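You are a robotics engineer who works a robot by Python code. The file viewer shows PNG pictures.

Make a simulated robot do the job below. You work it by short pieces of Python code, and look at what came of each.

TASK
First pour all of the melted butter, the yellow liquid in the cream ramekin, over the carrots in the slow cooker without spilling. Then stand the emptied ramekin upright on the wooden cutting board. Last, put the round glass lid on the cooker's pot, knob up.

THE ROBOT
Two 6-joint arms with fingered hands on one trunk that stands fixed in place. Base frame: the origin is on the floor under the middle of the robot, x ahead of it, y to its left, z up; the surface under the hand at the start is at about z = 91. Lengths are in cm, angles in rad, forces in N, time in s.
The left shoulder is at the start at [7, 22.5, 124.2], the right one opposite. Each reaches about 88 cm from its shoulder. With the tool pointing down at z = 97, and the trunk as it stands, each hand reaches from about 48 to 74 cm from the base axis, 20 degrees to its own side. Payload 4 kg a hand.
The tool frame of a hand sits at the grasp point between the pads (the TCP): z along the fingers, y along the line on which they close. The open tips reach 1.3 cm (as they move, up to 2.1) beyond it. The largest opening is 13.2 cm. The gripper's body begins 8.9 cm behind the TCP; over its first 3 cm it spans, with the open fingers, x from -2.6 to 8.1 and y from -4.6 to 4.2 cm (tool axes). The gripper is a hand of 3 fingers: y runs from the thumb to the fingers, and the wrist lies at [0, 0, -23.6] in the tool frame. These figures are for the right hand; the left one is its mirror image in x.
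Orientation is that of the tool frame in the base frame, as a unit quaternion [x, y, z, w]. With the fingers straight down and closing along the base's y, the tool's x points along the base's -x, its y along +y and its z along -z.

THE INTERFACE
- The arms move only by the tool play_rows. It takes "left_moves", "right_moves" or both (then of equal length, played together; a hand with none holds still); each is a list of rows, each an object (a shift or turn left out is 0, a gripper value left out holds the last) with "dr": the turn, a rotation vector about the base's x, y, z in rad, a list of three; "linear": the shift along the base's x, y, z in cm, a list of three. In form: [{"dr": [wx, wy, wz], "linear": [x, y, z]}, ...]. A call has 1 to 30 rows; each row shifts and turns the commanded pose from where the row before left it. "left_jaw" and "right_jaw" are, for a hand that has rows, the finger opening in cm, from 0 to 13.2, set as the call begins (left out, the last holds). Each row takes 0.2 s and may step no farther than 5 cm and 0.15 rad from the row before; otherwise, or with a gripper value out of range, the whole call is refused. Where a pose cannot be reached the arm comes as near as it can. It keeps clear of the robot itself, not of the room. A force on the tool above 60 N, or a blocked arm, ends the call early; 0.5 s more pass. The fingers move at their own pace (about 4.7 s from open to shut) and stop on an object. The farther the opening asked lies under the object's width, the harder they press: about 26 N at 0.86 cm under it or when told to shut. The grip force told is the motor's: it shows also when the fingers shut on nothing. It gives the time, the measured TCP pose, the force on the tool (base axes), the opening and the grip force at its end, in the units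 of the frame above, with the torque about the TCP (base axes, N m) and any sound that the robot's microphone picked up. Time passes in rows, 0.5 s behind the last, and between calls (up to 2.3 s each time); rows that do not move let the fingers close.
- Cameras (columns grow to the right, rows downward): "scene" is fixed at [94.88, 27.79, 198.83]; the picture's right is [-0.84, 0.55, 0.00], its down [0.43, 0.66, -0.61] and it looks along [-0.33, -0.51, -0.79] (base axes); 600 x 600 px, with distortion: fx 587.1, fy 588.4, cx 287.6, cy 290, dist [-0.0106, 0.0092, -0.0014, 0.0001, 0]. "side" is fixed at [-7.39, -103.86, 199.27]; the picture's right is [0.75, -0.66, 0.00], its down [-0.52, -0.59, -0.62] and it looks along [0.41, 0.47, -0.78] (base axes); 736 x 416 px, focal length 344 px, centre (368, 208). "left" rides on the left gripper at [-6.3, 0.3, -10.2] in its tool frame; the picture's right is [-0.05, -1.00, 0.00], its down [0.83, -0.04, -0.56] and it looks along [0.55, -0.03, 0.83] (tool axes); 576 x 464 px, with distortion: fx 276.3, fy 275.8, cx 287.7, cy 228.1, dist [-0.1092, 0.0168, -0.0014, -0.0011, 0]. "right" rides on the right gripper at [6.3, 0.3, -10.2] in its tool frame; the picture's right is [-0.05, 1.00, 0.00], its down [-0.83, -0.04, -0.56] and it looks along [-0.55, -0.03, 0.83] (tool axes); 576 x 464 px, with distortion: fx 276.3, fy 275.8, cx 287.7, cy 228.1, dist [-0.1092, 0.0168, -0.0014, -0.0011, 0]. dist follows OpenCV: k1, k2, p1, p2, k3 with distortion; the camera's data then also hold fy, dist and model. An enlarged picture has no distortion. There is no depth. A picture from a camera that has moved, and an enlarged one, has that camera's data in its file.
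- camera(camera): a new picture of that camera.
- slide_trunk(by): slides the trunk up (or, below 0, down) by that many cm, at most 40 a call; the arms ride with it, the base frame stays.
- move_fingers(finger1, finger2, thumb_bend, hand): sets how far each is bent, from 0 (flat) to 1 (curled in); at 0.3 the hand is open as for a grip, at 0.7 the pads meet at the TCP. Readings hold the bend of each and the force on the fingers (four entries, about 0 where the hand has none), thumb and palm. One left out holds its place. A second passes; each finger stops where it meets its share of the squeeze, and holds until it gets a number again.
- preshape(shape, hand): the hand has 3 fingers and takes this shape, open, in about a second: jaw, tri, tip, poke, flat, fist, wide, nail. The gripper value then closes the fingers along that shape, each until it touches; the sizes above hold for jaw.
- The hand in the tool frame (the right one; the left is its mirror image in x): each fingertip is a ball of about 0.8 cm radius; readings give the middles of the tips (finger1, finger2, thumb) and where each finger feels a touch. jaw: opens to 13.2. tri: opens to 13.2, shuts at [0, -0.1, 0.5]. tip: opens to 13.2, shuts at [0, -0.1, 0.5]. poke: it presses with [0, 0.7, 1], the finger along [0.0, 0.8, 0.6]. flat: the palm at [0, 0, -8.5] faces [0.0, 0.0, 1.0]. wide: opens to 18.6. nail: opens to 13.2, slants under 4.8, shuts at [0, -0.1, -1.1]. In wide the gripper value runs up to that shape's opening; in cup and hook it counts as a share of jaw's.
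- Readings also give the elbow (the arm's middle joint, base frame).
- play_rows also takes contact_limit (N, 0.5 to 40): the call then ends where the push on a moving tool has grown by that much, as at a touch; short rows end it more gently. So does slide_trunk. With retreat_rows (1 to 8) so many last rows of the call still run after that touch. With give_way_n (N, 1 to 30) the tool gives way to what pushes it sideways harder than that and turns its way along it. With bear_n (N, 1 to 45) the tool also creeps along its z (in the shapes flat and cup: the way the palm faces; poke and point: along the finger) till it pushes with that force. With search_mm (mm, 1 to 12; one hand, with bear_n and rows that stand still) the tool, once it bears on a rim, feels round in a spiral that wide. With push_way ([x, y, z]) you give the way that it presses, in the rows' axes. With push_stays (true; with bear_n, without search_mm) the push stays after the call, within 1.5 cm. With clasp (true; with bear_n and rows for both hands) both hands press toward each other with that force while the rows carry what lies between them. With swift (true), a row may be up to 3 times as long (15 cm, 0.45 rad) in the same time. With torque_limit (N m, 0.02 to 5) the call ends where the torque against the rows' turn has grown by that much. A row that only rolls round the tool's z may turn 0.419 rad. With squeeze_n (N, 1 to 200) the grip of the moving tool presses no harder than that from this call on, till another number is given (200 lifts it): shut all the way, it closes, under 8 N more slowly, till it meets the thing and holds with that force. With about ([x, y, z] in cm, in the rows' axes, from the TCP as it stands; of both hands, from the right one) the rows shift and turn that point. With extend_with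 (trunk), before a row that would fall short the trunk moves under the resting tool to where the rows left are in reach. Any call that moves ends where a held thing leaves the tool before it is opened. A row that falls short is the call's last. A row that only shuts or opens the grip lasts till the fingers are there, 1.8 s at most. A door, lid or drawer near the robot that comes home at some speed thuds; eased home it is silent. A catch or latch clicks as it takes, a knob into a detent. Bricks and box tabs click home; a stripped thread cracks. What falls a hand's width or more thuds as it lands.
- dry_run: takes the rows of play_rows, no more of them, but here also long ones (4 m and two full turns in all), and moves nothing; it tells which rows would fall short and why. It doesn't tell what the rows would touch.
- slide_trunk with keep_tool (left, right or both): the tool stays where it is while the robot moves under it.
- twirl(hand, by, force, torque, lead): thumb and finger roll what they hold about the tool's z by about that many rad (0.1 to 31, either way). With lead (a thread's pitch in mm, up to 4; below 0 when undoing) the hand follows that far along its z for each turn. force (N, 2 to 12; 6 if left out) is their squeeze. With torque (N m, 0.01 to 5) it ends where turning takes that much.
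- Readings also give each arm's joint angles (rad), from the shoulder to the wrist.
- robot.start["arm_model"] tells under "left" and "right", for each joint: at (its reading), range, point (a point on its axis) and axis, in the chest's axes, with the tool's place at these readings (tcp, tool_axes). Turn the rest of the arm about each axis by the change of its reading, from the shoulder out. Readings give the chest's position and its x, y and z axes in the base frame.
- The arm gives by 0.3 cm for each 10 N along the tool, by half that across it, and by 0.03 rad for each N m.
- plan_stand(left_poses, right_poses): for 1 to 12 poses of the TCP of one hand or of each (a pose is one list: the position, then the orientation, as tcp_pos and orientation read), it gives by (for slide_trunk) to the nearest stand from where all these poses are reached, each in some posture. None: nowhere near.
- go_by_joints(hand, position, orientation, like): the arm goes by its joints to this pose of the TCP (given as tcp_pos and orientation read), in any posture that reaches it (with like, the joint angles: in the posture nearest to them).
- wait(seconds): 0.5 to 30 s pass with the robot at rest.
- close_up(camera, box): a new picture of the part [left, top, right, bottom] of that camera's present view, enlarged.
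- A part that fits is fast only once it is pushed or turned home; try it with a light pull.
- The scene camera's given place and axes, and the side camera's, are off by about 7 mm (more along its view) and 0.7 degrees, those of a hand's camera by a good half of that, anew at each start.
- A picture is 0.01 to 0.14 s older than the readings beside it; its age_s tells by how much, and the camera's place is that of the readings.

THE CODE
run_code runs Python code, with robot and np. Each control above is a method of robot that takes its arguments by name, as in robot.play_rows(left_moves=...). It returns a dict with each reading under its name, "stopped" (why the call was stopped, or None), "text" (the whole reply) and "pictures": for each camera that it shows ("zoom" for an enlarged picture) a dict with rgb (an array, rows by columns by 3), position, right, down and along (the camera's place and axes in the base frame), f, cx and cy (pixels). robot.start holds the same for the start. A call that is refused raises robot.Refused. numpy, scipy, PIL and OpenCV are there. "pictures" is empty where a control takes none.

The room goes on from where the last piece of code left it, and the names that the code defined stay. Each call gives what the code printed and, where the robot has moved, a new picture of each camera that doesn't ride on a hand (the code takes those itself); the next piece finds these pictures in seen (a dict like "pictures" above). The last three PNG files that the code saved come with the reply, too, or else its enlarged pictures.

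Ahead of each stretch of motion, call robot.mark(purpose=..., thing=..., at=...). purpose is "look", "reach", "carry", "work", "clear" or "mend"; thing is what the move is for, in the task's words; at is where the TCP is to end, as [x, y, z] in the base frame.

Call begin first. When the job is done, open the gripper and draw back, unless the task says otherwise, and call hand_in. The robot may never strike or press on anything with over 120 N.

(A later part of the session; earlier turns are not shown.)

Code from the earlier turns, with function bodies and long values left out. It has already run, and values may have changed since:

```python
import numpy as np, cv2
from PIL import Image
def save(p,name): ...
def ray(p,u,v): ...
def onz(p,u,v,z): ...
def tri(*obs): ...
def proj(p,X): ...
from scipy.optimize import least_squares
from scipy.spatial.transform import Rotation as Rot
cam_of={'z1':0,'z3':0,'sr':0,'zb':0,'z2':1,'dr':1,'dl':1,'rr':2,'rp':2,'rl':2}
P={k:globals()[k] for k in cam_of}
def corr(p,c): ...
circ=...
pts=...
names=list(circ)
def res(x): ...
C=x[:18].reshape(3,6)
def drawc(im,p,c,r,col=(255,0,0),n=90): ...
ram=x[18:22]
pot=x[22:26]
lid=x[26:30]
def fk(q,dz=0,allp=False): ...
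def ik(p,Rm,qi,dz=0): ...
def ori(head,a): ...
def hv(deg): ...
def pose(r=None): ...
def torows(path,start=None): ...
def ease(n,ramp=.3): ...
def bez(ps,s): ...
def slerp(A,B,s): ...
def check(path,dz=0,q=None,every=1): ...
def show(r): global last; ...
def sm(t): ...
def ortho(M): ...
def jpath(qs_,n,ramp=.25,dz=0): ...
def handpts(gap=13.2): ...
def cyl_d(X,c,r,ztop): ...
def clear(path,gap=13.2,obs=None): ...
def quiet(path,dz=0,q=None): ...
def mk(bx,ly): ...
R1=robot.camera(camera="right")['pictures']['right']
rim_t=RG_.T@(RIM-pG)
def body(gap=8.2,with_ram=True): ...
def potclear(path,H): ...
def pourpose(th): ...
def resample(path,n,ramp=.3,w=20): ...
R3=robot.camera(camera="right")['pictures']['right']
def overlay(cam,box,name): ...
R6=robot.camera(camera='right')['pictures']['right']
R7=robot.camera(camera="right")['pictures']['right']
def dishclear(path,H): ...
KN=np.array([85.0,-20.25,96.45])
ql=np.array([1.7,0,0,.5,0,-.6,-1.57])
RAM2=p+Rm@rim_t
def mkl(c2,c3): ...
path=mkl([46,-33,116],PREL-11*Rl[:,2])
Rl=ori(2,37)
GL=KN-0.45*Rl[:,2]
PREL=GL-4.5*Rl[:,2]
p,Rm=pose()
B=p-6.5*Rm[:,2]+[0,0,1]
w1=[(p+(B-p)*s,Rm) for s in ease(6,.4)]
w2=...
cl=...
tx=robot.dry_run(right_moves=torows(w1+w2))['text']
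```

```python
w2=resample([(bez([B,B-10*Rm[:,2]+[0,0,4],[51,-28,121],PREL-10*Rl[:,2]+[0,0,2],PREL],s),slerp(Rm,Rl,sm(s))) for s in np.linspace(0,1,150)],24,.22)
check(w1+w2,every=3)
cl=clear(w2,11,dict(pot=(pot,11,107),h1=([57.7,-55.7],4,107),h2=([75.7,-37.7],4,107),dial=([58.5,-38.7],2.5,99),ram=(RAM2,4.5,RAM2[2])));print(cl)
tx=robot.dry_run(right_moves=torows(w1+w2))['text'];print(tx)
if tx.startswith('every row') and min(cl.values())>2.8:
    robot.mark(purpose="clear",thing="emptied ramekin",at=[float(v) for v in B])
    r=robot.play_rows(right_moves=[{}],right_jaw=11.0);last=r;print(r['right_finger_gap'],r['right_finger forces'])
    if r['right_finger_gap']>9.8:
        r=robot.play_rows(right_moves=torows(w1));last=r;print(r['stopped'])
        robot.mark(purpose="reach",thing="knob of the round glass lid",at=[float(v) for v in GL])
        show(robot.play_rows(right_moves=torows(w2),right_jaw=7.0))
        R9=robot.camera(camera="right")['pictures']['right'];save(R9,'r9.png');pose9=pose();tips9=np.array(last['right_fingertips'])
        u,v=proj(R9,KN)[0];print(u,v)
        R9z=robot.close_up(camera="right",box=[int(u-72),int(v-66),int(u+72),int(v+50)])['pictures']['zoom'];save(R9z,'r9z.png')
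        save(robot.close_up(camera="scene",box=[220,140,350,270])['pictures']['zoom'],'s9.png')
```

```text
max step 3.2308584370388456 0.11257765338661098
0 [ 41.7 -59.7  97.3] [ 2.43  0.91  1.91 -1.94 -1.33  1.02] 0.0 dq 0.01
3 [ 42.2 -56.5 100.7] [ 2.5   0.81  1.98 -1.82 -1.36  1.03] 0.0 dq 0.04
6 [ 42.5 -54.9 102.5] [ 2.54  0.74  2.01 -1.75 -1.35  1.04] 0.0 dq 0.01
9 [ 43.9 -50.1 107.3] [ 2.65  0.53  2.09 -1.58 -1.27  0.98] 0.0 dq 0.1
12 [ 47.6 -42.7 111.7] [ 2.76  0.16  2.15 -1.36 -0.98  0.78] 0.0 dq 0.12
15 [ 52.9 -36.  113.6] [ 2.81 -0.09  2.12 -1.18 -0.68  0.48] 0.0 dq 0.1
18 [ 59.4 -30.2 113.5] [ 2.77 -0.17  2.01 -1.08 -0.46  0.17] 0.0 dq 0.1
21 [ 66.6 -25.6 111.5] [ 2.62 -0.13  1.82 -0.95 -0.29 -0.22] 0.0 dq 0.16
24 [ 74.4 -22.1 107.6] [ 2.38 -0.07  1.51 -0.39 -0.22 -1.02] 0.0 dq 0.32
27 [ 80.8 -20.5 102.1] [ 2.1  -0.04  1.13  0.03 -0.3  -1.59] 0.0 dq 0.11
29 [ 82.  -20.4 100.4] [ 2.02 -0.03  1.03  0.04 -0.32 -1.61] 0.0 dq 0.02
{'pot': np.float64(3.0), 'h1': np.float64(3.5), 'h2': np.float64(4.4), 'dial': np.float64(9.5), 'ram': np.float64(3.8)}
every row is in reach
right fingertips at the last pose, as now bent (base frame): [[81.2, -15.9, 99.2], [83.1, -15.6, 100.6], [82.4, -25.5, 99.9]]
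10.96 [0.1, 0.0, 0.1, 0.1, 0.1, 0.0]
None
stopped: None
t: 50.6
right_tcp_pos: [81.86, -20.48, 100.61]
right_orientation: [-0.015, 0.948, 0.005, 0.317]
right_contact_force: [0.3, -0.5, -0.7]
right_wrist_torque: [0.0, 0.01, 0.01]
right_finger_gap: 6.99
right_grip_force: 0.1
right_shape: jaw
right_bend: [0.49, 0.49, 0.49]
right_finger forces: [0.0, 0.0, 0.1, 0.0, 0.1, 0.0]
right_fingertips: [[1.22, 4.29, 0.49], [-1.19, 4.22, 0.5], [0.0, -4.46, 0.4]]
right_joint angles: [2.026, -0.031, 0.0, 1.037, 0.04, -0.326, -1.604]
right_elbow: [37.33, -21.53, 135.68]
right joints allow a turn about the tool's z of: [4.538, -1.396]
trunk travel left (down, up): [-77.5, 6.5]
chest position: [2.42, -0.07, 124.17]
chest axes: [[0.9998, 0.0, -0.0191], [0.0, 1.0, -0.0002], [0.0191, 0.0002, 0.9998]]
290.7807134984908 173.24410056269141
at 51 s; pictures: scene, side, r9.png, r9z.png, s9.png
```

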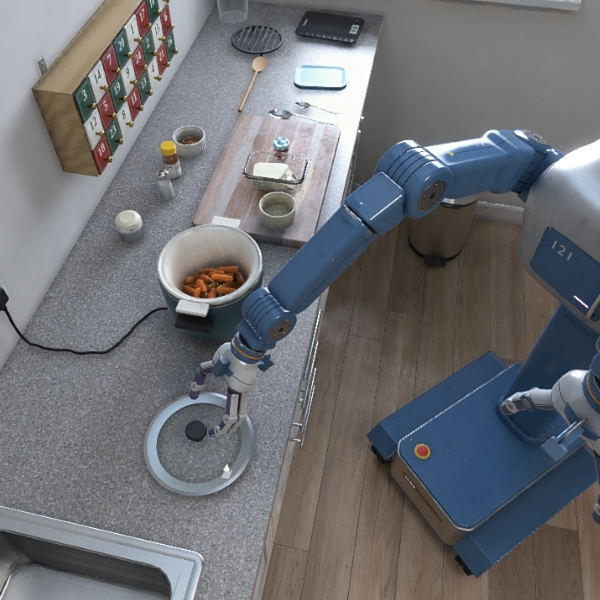

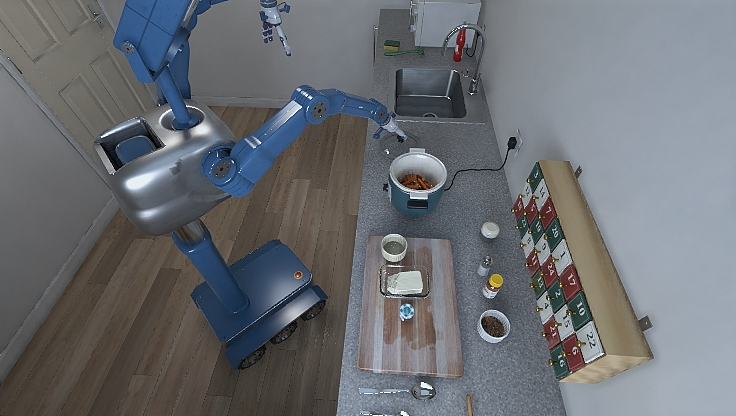

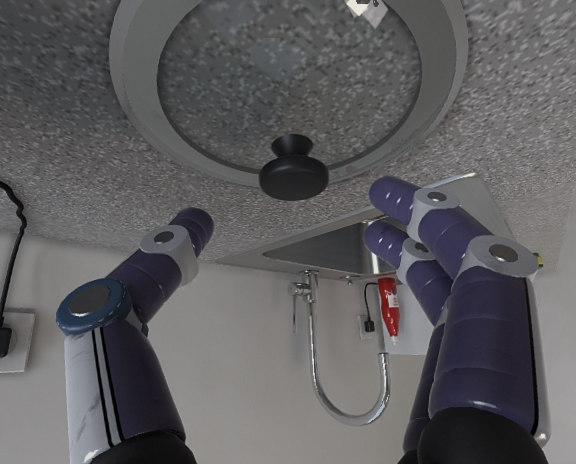

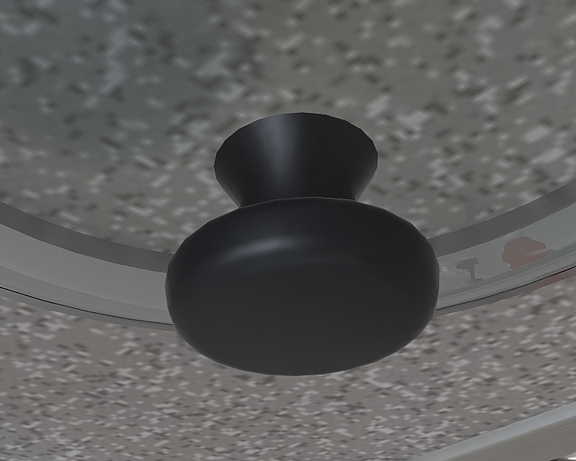

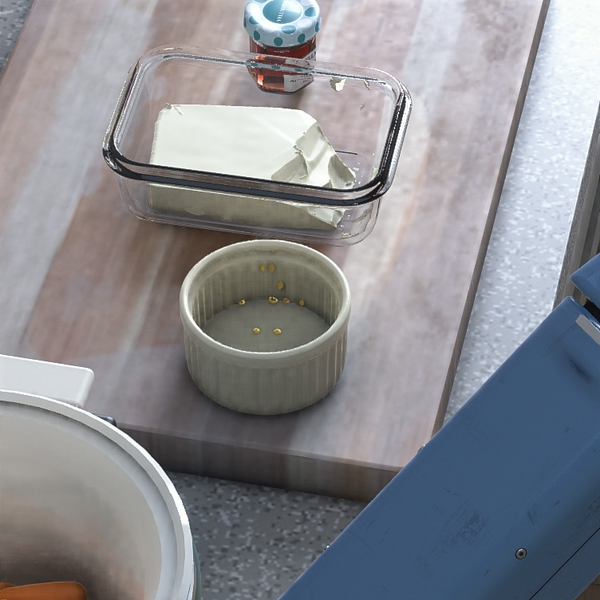

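```python
S9=robot.close_up(camera="scene",box=[160,365,260,465])['pictures']['zoom']
T9=robot.close_up(camera="right",box=[150,80,438,312])['pictures']['zoom']
tw=tips9@pose9[1].T+pose9[0]
def grid(z,qz,name,sc=2):
    im=cv2.resize(z['rgb'],None,fx=sc,fy=sc,interpolation=cv2.INTER_CUBIC)
    im=(255*(im/255.)**.7).astype(np.uint8)
    for t,(u,v) in zip(tw,proj(qz,tw)):
        cv2.circle(im,(int(u*sc),int(v*sc)),int(sc*.8*qz['f']/((t-qz['position'])@qz['along'])),(255,255,0),1);print(name,u*sc,v*sc)
    Image.fromarray(im).save(name)
grid(S9,corr(S9,C[0]),'S9.png');grid(T9,T9,'T9.png')
im=cv2.resize(R9z['rgb'],None,fx=2,fy=2,interpolation=cv2.INTER_CUBIC);Image.fromarray(np.clip((im.astype(float)-15)*2.6,0,255).astype(np.uint8)).save('k9.png')
```

```text
S9.png 770.171980018352 770.6257531800561
S9.png 647.6469838041886 795.8690194174385
S9.png 427.1043080957579 347.046000676856
T9.png 929.1704796748777 427.6100951133856
T9.png 893.9682127393041 604.8401781741935
T9.png 181.39657109544976 559.2411848485939
at 51 s; pictures: S9.png, T9.png, k9.png
```

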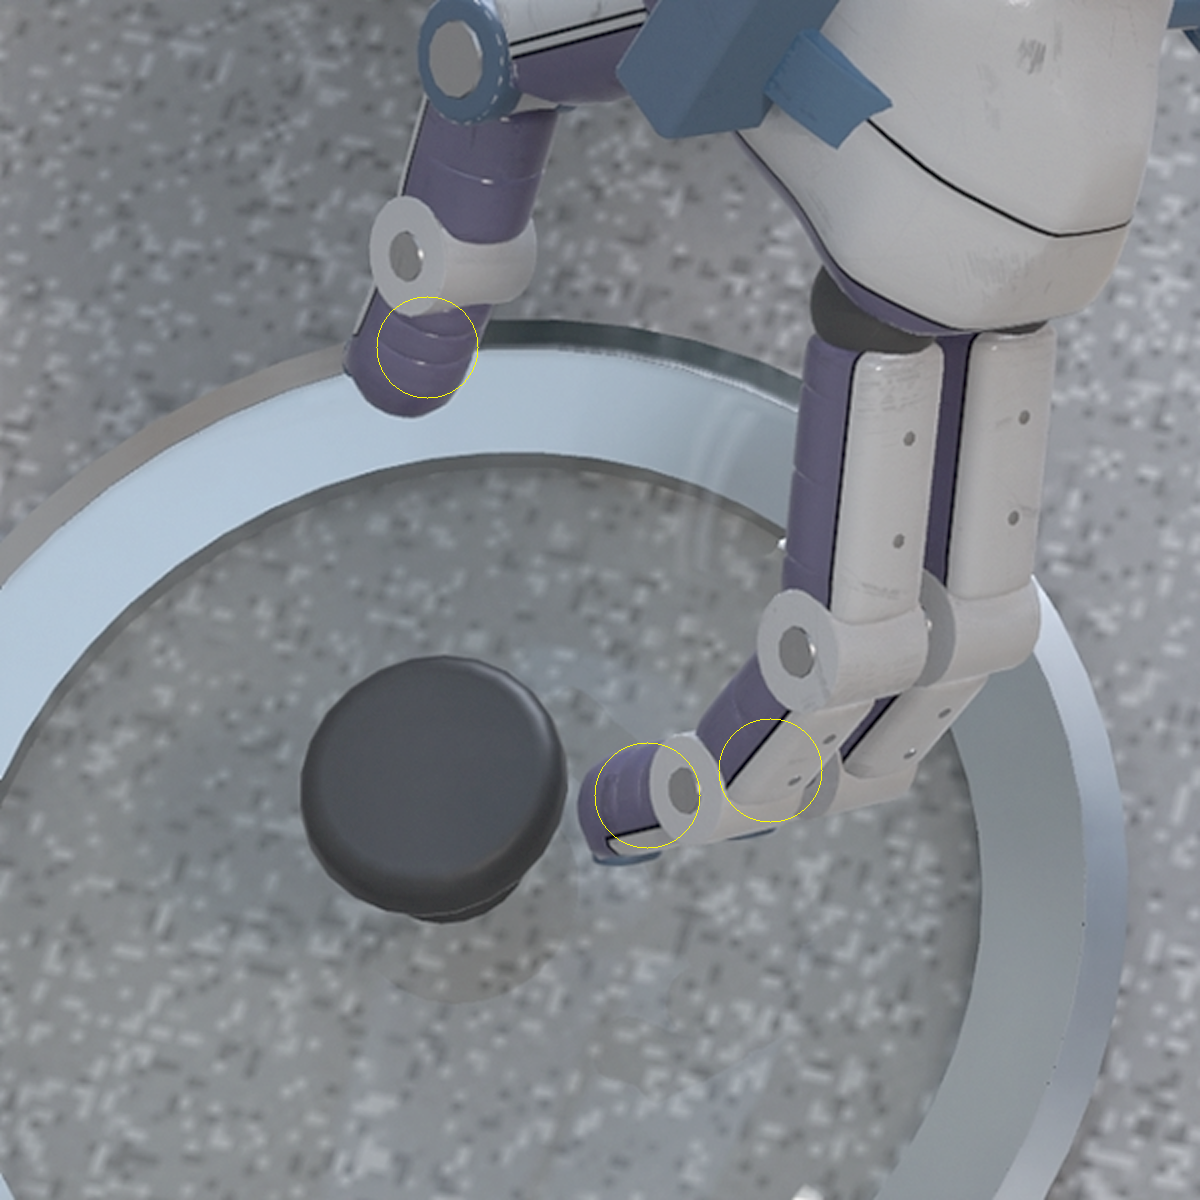

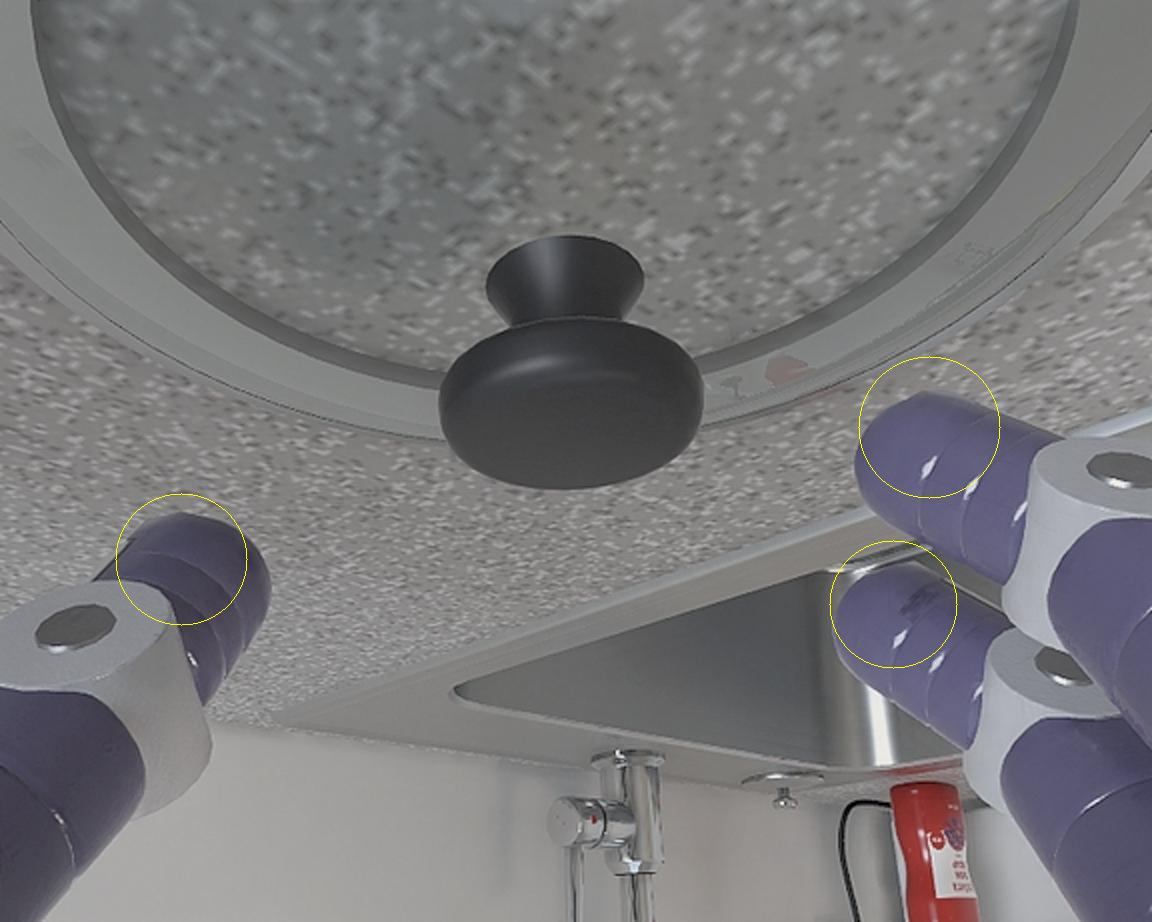

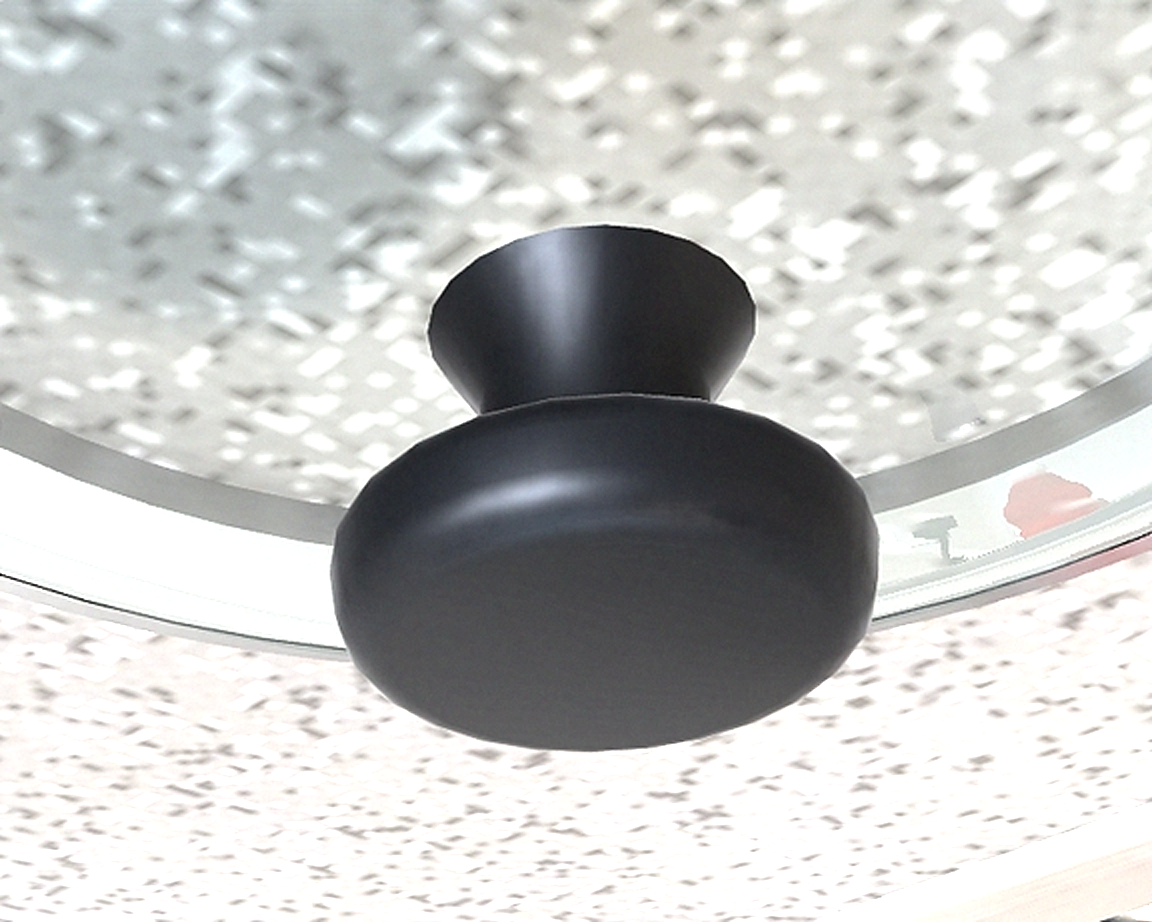

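```python
def hcorr(p,c):
    M=np.stack([p['right'],p['down'],p['along']],1)
    return corr(p,np.r_[M@c[:3],M@c[3:6]])
P.update(R1=R1,R3=R3,R6=R6,R7=R7,R9=R9,T9=T9,S9=S9,R9z=R9z)
cam_of.update(R1=2,R3=2,R6=2,R7=2,R9=2,T9=2,R9z=2,S9=0)
grp=dict(rr=0,rp=0,rl=0,R1=1,R3=2,R6=3,R7=4,R9=5,T9=5,R9z=5)
circ2={k:list(v) for k,v in circ.items()}
circ2['pot']+=[('R6',38,345),('R6',391,345),('R6',180,169.5),('R6',100,205.5),('R6',345,460),('R3',42.5,88),('R3',446,97),('R3',170,184),('R3',390,165),('R7',56,15),('R7',175,152),('R7',400,152)]
circ2['lid']+=[('R9',109,50),('R9',469,40),('R9',240,184.5)]
circ2['knob']=[('R9z',214,166),('R9z',298,112),('R9z',378,158)]  # stem foot
pts2={k:list(v) for k,v in pts.items()};del pts2['dial']
pts2['led']+=[('R1',480,175)]
pts2['kn']=[('S9',217,393),('T9',285.6,202),('rl',315,305.5),('dl',382.5,150.5),('R6',255,121.5)]
pn2=list(pts2)
tipobs=[('T9',0,462.5,231.5),('T9',1,448.5,313.5),('T9',2,100,292.5),('S9',2,205,182),('S9',1,315,403)]
y0=np.concatenate([np.zeros(18),ram,pot,lid,[85,-20.2,94.2,1.3],np.zeros(36)]+[tri(*[(P[k],u,v) for k,u,v in pts2[n]])[0] for n in pn2])
def cams(y):
    Cc=y[:18].reshape(3,6);E=y[34:70].reshape(6,6)
    return {k:(corr(hcorr(P[k],Cc[2]),E[grp[k]]) if cam_of[k]==2 else corr(P[k],Cc[cam_of[k]])) for k in P}
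def res2(y):
    Cc=y[:18].reshape(3,6);r=[];Qq=cams(y)
    for i,s in enumerate([1,1,.55]): r+=list(Cc[i,:3]/(.7*s))+list(Cc[i,3:]/(.010*s))
    r+=list((y[34:70].reshape(6,6)/[.1,.1,.1,.003,.003,.003]).ravel())
    for i,n in enumerate(names):
        c=y[18+4*i:22+4*i]
        for k,u,v in circ2[n]:
            w=onz(Qq[k],u,v,c[2]); r.append((np.linalg.norm(w[:2]-c[:2])-c[3])/(.2 if (k in('R3','R7','R9') and v>120) else .08))
    for i,n in enumerate(pn2):
        X=y[70+3*i:73+3*i]
        for k,u,v in pts2[n]:
            o,dv=ray(Qq[k],u,v); r+=list(np.cross(dv,X-o)/(.06 if n in('kn','led') else .25))
    for k,i,u,v in tipobs:
        o,dv=ray(Qq[k],u,v); r+=list(np.cross(dv,tw[i]+y[64:67]-o)/.08)
    r+=list((y[26:28]-y[30:32])/.05)+list((y[-3:-1]-y[30:32])/.05)
    return np.array(r)
s2=least_squares(res2,y0,loss='soft_l1',f_scale=2);y=s2.x;C2=y[:18].reshape(3,6)
print(s2.cost,C2);print(dict(zip(names,y[18:34].reshape(4,4))));print(y[34:70].reshape(6,6));print(dict(zip(pn2,y[70:].reshape(-1,3))))
qS=corr(S9,C[0])
off=np.mean([tw[2]-tri((T9,100,292.5),(qS,205,182))[0],tw[1]-tri((T9,448.5,313.5),(qS,315,403))[0]],0)
print('direct',off,tri((T9,285.6,202),(qS,217,393))[0]+off)
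```

```text
21.966787531245785 [[ 0.153 -0.497  0.551  0.003 -0.003  0.005]
 [ 0.049  0.305 -0.305  0.006  0.001  0.007]
 [-0.151 -0.419 -0.158 -0.004  0.005  0.004]]
{'ram': array([ 43.859, -44.401,  95.362,   4.549]), 'pot': array([ 66.407, -46.685, 106.818,  10.762]), 'lid': array([ 84.807, -20.116,  91.864,  10.548]), 'knob': array([ 84.8  , -20.107,  94.441,   1.3  ])}
[[-0.055  0.003  0.029  0.     0.001  0.002]
 [-0.039 -0.053  0.038 -0.001 -0.    -0.001]
 [ 0.01  -0.033 -0.044  0.001 -0.     0.   ]
 [ 0.047  0.002  0.023 -0.001 -0.    -0.003]
 [ 0.007  0.061 -0.172  0.003 -0.     0.   ]
 [ 0.025  0.025  0.088 -0.001 -0.003 -0.   ]]
{'led': array([ 56.603, -42.02 ,  94.786]), 'h1a': array([ 55.078, -53.754, 106.574]), 'h1b': array([ 59.339, -57.969, 106.626]), 'h2a': array([ 73.293, -35.503, 106.831]), 'h2b': array([ 77.637, -39.67 , 106.887]), 'kn': array([ 84.793, -20.095,  96.677])}
direct [-0.341 -0.131 -0.192] [ 84.819 -20.181  96.488]
at 51 s; pictures: none, as the robot has not moved
```

```python
KN=np.array([84.78,-20.14,96.55]);POT=y[22:26].copy();LID=y[26:30].copy()
GL=KN-[0,0,.13]-.45*Rl[:,2]
p,Rm=pose()
path=[(p+(GL-p)*s,slerp(Rm,Rl,s)) for s in ease(7,.4)]
robot.mark(purpose="reach",thing="knob of the round glass lid",at=[float(v) for v in GL])
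show(robot.play_rows(right_moves=torows(path),right_jaw=5.4,contact_limit=5));print(GL)
def tipsw():
    p,Rm=pose();return np.array(last['right_fingertips'])@Rm.T+p
print(tipsw()-KN)
def knobviews(tag):
    a=robot.close_up(camera="right",box=[170,110,410,304])['pictures']['zoom'];save(a,'T'+tag+'.png')
    b=robot.close_up(camera="scene",box=[148,385,248,485])['pictures']['zoom'];save(b,'S'+tag+'.png')
    c=robot.close_up(camera="side",box=[360,112,442,158])['pictures']['zoom'];save(c,'D'+tag+'.png')
    return a,b,c
T10,S10,D10=knobviews('10')
print(proj(hcorr(T10,C2[2]),KN))
```

```text
stopped: None
t: 53.2
right_tcp_pos: [84.62, -20.25, 96.72]
right_orientation: [-0.015, 0.949, 0.005, 0.314]
right_contact_force: [0.1, -0.1, 0.7]
right_wrist_torque: [0.03, -0.02, -0.03]
right_finger_gap: 5.48
right_grip_force: 0.1
right_shape: jaw
right_bend: [0.54, 0.54, 0.53]
right_finger forces: [0.0, 0.0, 0.0, 0.0, 0.0, 0.0]
right_fingertips: [[1.24, 3.51, 0.53], [-1.18, 3.52, 0.43], [-0.06, -3.62, 0.46]]
right_joint angles: [1.826, -0.03, 0.0, 0.747, 0.023, -0.421, -1.59]
right_elbow: [39.14, -21.49, 129.49]
right joints allow a turn about the tool's z of: [4.538, -1.396]
trunk travel left (down, up): [-77.5, 6.5]
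chest position: [2.42, -0.09, 124.17]
chest axes: [[0.9998, 0.0, -0.0192], [0.0, 1.0, 0.0], [0.0192, 0.0, 0.9998]]
[ 84.509 -20.149  96.779]
[[-0.95   3.377 -0.995]
 [ 0.932  3.446  0.529]
 [ 0.277 -3.718 -0.164]]
[[296.28  269.486]]
at 53 s; pictures: scene, side, T10.png, S10.png, D10.png
```

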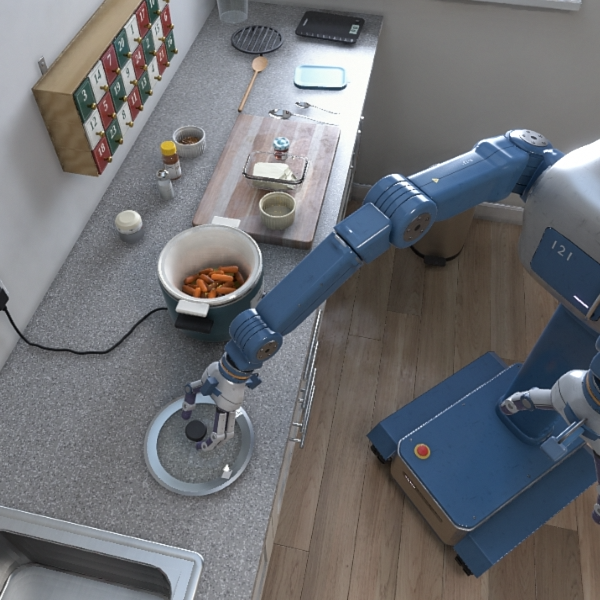

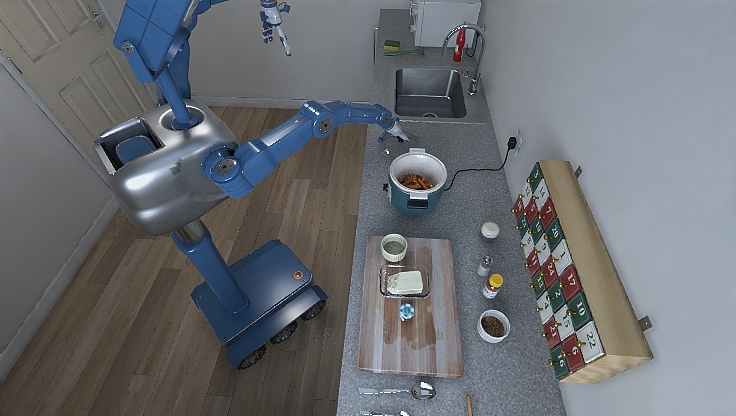

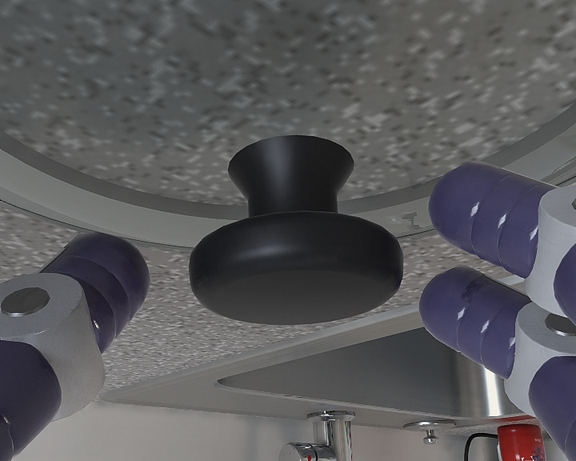

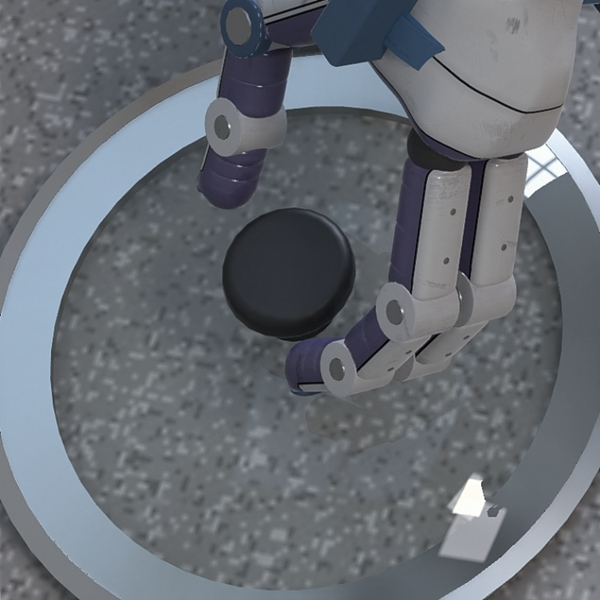

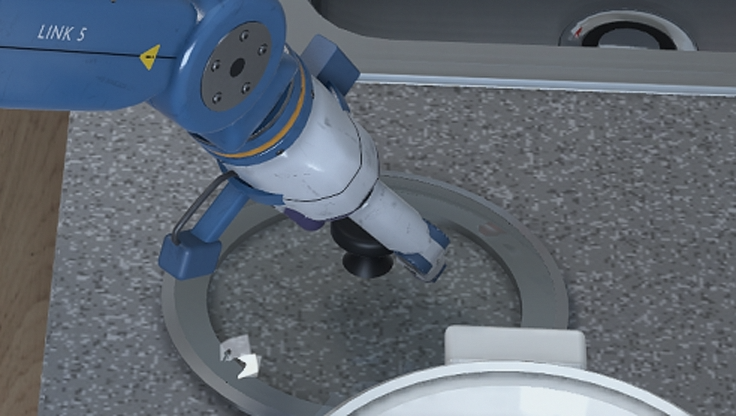

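```python
show(robot.play_rows(right_moves=[{'linear':[-.1,.08,.14]}]+[{}]*4,right_jaw=0,squeeze_n=18))
print(tipsw()-KN)
T11,S11,D11=knobviews('11');pose11=pose();R11=robot.camera(camera='right')['pictures']['right']
```

```text
stopped: None
t: 54.7
right_tcp_pos: [84.5, -20.15, 96.87]
right_orientation: [-0.015, 0.949, 0.004, 0.314]
right_contact_force: [-0.3, 1.2, 0.7]
right_mean force: [-0.1, -0.09, 0.18]
right_wrist_torque: [0.01, 0.01, 0.0]
right_finger_gap: 3.39
right_grip_force: 0.0
right_shape: jaw
right_bend: [0.62, 0.6, 0.58]
right_finger forces: [1.2, 0.0, 0.1, 0.0, 0.5, 0.1]
right_fingertips: [[1.17, 1.95, 0.55], [-1.19, 2.43, 0.51], [0.02, -2.98, 0.42]]
right_touch: [[0.76, 1.75, 0.12], -, [0.11, -2.01, 0.48]]
right_joint angles: [1.836, -0.031, 0.0, 0.764, 0.021, -0.414, -1.587]
right_elbow: [38.84, -21.46, 129.86]
right joints allow a turn about the tool's z of: [4.538, -1.396]
trunk travel left (down, up): [-77.5, 6.5]
chest position: [2.43, -0.08, 124.17]
chest axes: [[0.9998, 0.0, -0.0193], [0.0, 1.0, 0.0], [0.0193, 0.0, 0.9998]]
[[-0.951  1.918 -0.823]
 [ 0.903  2.458  0.616]
 [ 0.047 -2.982 -0.024]]
at 55 s; pictures: scene, side, T11.png, S11.png, D11.png
```

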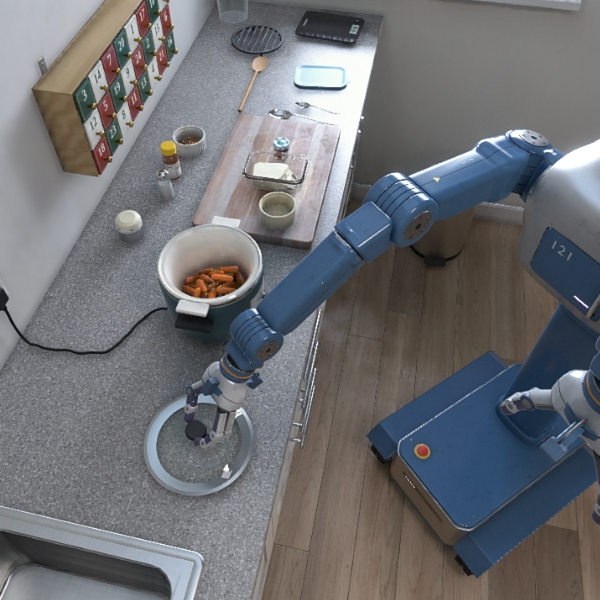

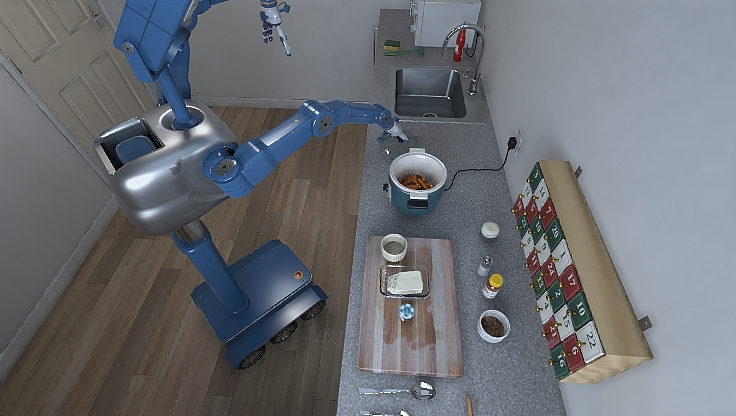

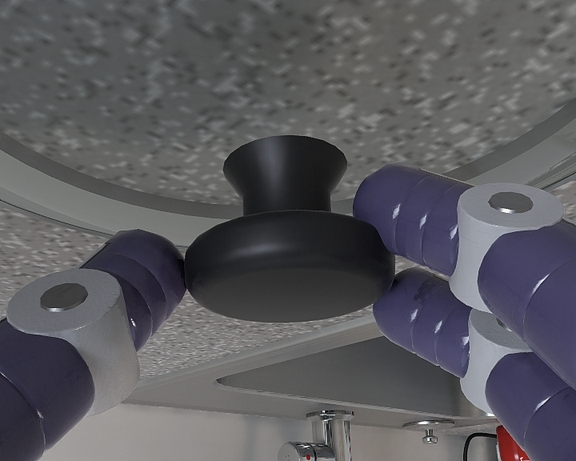

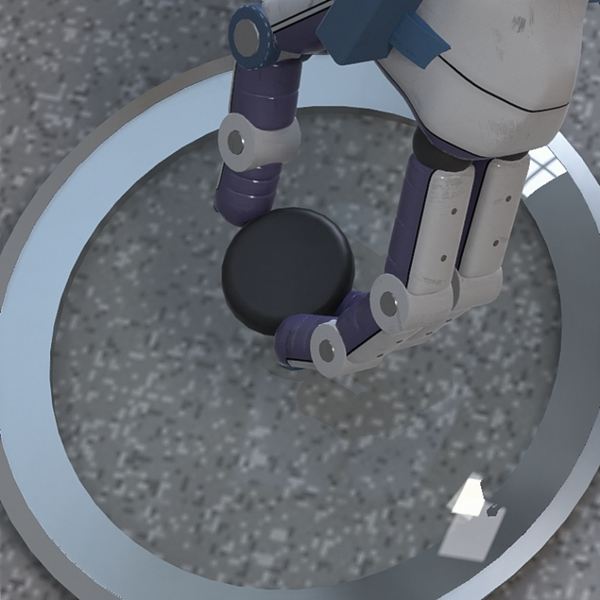

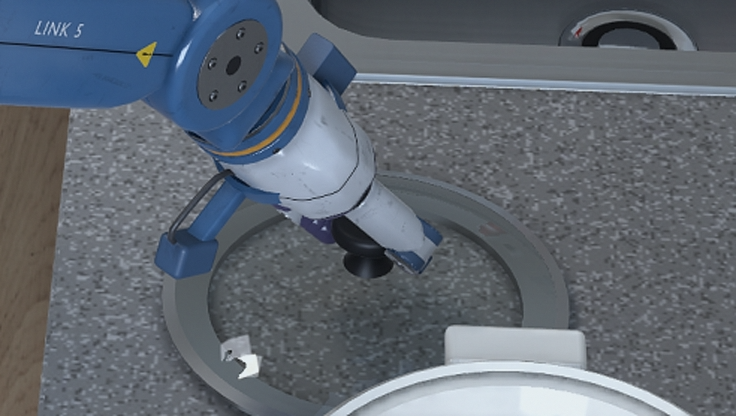

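```python
show(robot.wait(seconds=0.6))
print(tipsw()-KN)
T12,S12,D12=knobviews('12');R12=robot.camera(camera='right')['pictures']['right']
```

```text
stopped: None
t: 55.3
right_tcp_pos: [84.51, -20.11, 96.87]
right_orientation: [-0.015, 0.949, 0.004, 0.314]
right_contact_force: [-0.2, 1.7, -0.8]
right_mean force: [-0.37, 0.99, -0.07]
right_wrist_torque: [-0.03, -0.01, 0.02]
right_finger_gap: 3.19
right_grip_force: 0.1
right_shape: jaw
right_bend: [0.64, 0.6, 0.58]
right_finger forces: [2.7, 0.0, 0.0, 0.0, 2.0, 0.1]
right_fingertips: [[1.15, 1.76, 0.69], [-1.19, 2.43, 0.51], [-0.05, -3.05, 0.37]]
right_touch: [[0.73, 1.47, 0.15], -, [0.14, -2.26, 0.49]]
right_joint angles: [1.836, -0.033, 0.0, 0.763, 0.019, -0.415, -1.585]
right_elbow: [38.76, -21.32, 129.83]
trunk travel left (down, up): [-77.5, 6.5]
chest position: [2.44, -0.08, 124.17]
chest axes: [[0.9998, 0.0, -0.0193], [0.0, 1.0, -0.0001], [0.0193, 0.0001, 0.9998]]
[[-0.836  1.771 -0.923]
 [ 0.913  2.498  0.616]
 [ 0.085 -3.011  0.058]]
at 55 s; pictures: scene, side, T12.png, S12.png, D12.png
```

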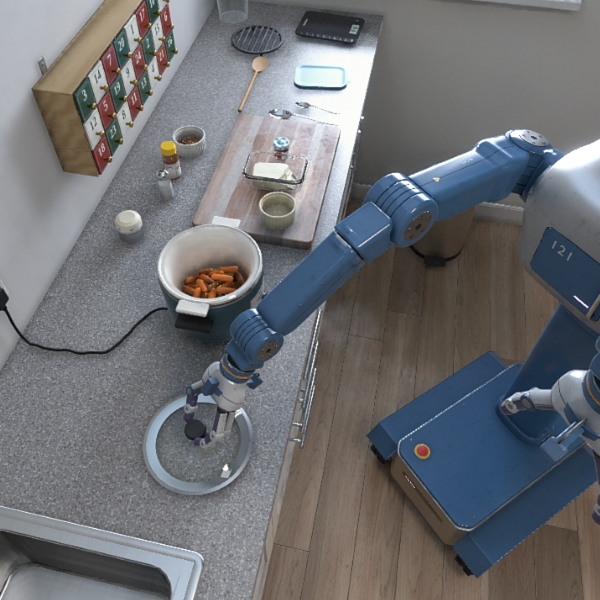

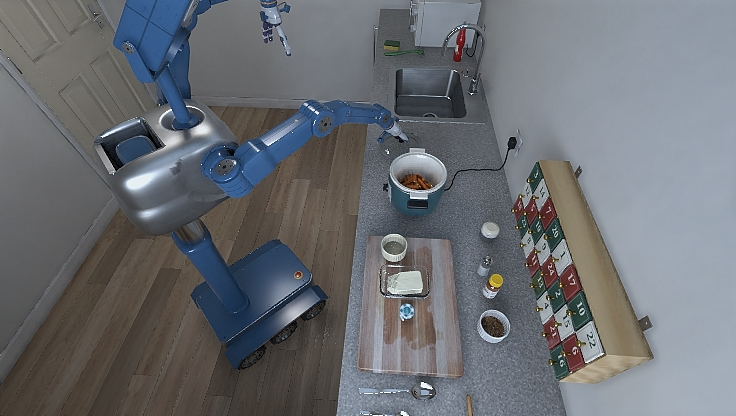

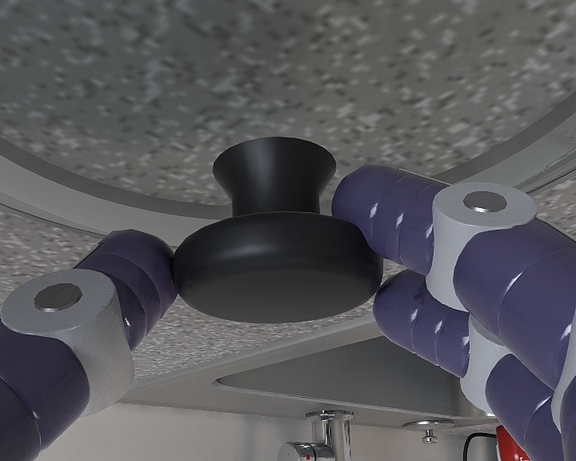

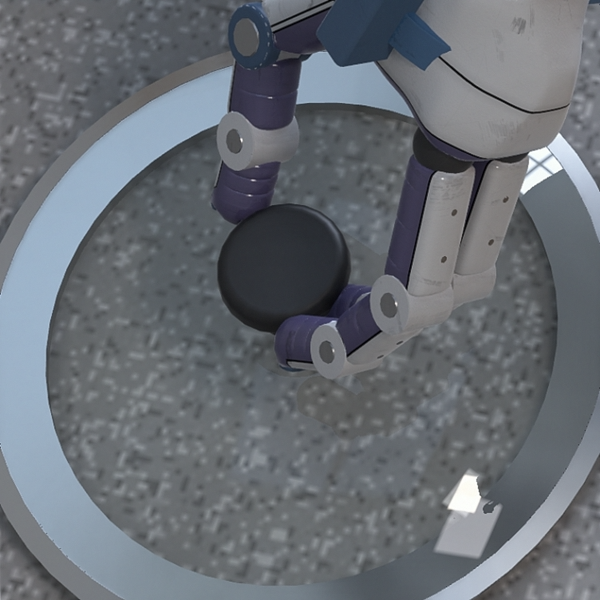

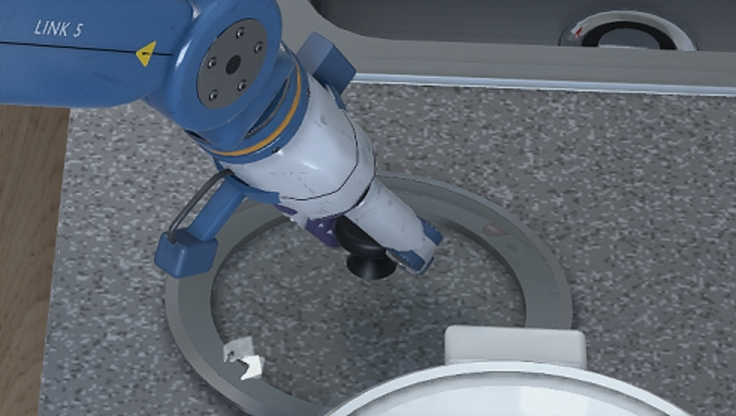

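```python
show(robot.play_rows(right_moves=[{}]*3))
print(tipsw()-KN)
T12,S12,D12=knobviews('12');R12=robot.camera(camera='right')['pictures']['right']
```

```text
stopped: None
t: 57.0
right_tcp_pos: [84.44, -20.11, 96.83]
right_orientation: [-0.017, 0.949, 0.005, 0.314]
right_contact_force: [0.4, -0.2, -1.2]
right_mean force: [0.15, 0.01, -0.06]
right_wrist_torque: [-0.1, -0.07, -0.01]
right_finger_gap: 2.96
right_grip_force: 17.7
right_shape: jaw
right_bend: [0.67, 0.64, 0.57]
right_finger forces: [10.2, 6.0, 0.1, 0.0, 16.0, 0.0]
right_fingertips: [[1.19, 1.22, 0.61], [-1.22, 2.03, 0.3], [-0.02, -2.96, 0.44]]
right_touch: [[0.68, 1.34, 0.12], [-0.94, 1.57, 0.59], [0.07, -2.28, 0.34]]
right_joint angles: [1.838, -0.035, 0.0, 0.766, 0.014, -0.414, -1.581]
right_elbow: [38.76, -21.32, 129.83]
right joints allow a turn about the tool's z of: [4.538, -1.396]
trunk travel left (down, up): [-77.5, 6.5]
chest position: [2.42, -0.05, 124.26]
chest axes: [[0.9998, 0.0, -0.0197], [0.0, 1.0, 0.0001], [0.0197, -0.0001, 0.9998]]
[[-0.974  1.227 -0.921]
 [ 0.746  2.1    0.764]
 [ 0.043 -2.919 -0.058]]
at 57 s; pictures: scene, side, T12.png, S12.png, D12.png
```

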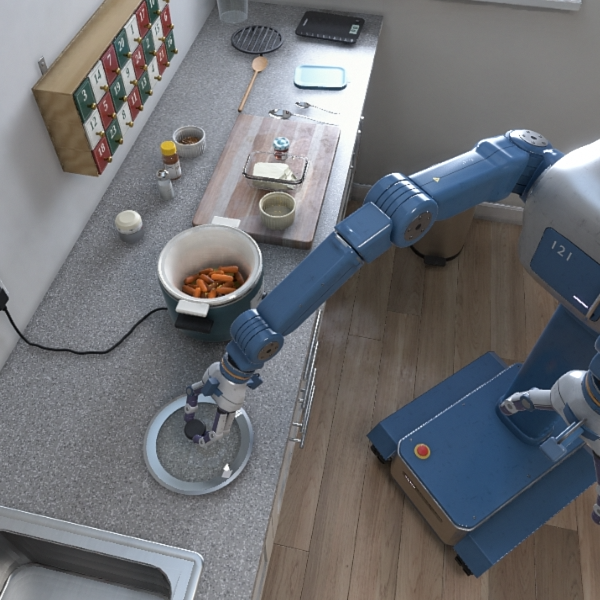

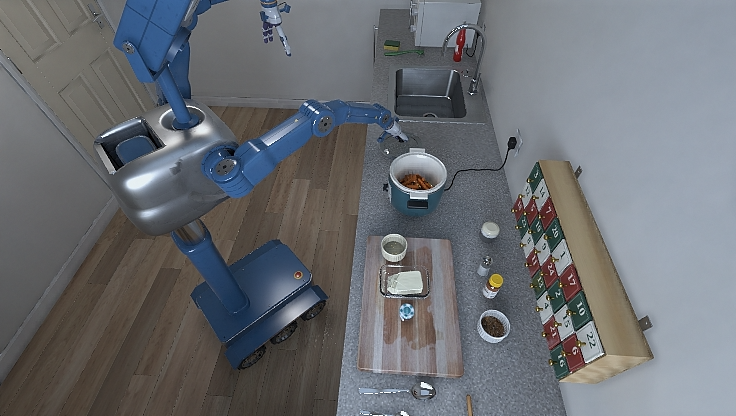

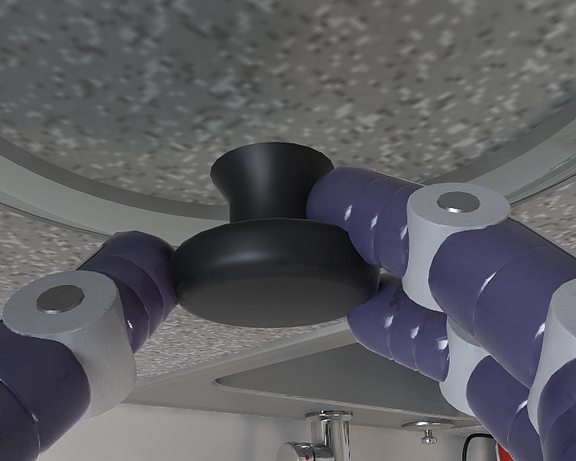

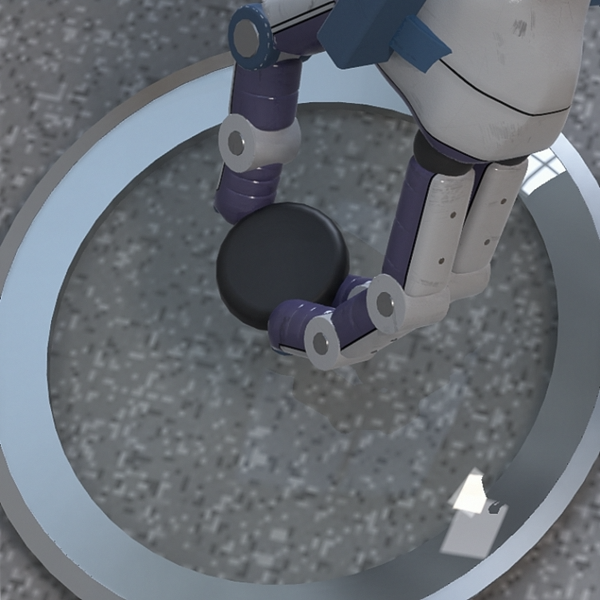

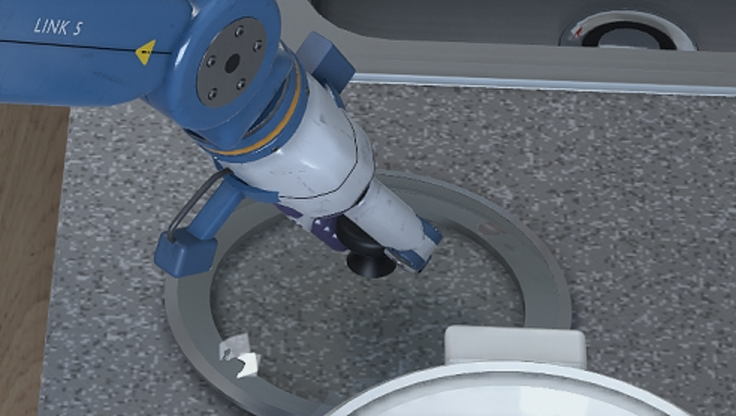

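```python
robot.mark(purpose="carry",thing="round glass lid",at=[66.2,-46.5,111.9])
p,Rm=pose();pose12=(p,Rm)
path=[(p+np.array([-.3,0,3.0])*s,Rm) for s in ease(6,.4)]
show(robot.play_rows(right_moves=torows(path)))
R13=robot.camera(camera='right')['pictures']['right'];pose13=pose()
T13=robot.close_up(camera="right",box=[170,110,410,304])['pictures']['zoom']
Image.fromarray(np.vstack([np.hstack([R12['rgb'],R13['rgb']]),np.hstack([T12['rgb'],T13['rgb']])])).save('R13.png')
S13=robot.close_up(camera="scene",box=[130,365,270,505])['pictures']['zoom'];save(S13,'S13.png')
D13=robot.close_up(camera="side",box=[338,105,460,174])['pictures']['zoom'];save(D13,'D13.png')
```

```text
stopped: None
t: 58.7
right_tcp_pos: [84.17, -19.97, 99.95]
right_orientation: [-0.015, 0.95, 0.006, 0.313]
right_contact_force: [-1.2, -0.6, -3.9]
right_wrist_torque: [-0.01, 0.04, -0.05]
right_finger_gap: 2.77
right_grip_force: 18.5
right_shape: jaw
right_bend: [0.68, 0.63, 0.58]
right_finger forces: [9.5, 7.2, 0.1, 0.0, 14.9, 0.0]
right_fingertips: [[1.19, 1.22, 0.61], [-1.24, 1.99, 0.32], [0.06, -2.76, 0.46]]
right_touch: [[0.65, 0.98, 0.3], [-0.93, 1.4, 0.44], [0.04, -2.33, 0.49]]
right_joint angles: [1.923, -0.035, 0.0, 0.838, 0.024, -0.428, -1.587]
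right_elbow: [38.21, -21.42, 132.36]
right joints allow a turn about the tool's z of: [4.538, -1.396]
trunk travel left (down, up): [-77.5, 6.5]
chest position: [2.45, -0.06, 124.26]
chest axes: [[0.9998, 0.0, -0.02], [0.0, 1.0, 0.0002], [0.02, -0.0002, 0.9998]]
at 59 s; pictures: scene, side, R13.png, S13.png, D13.png
```

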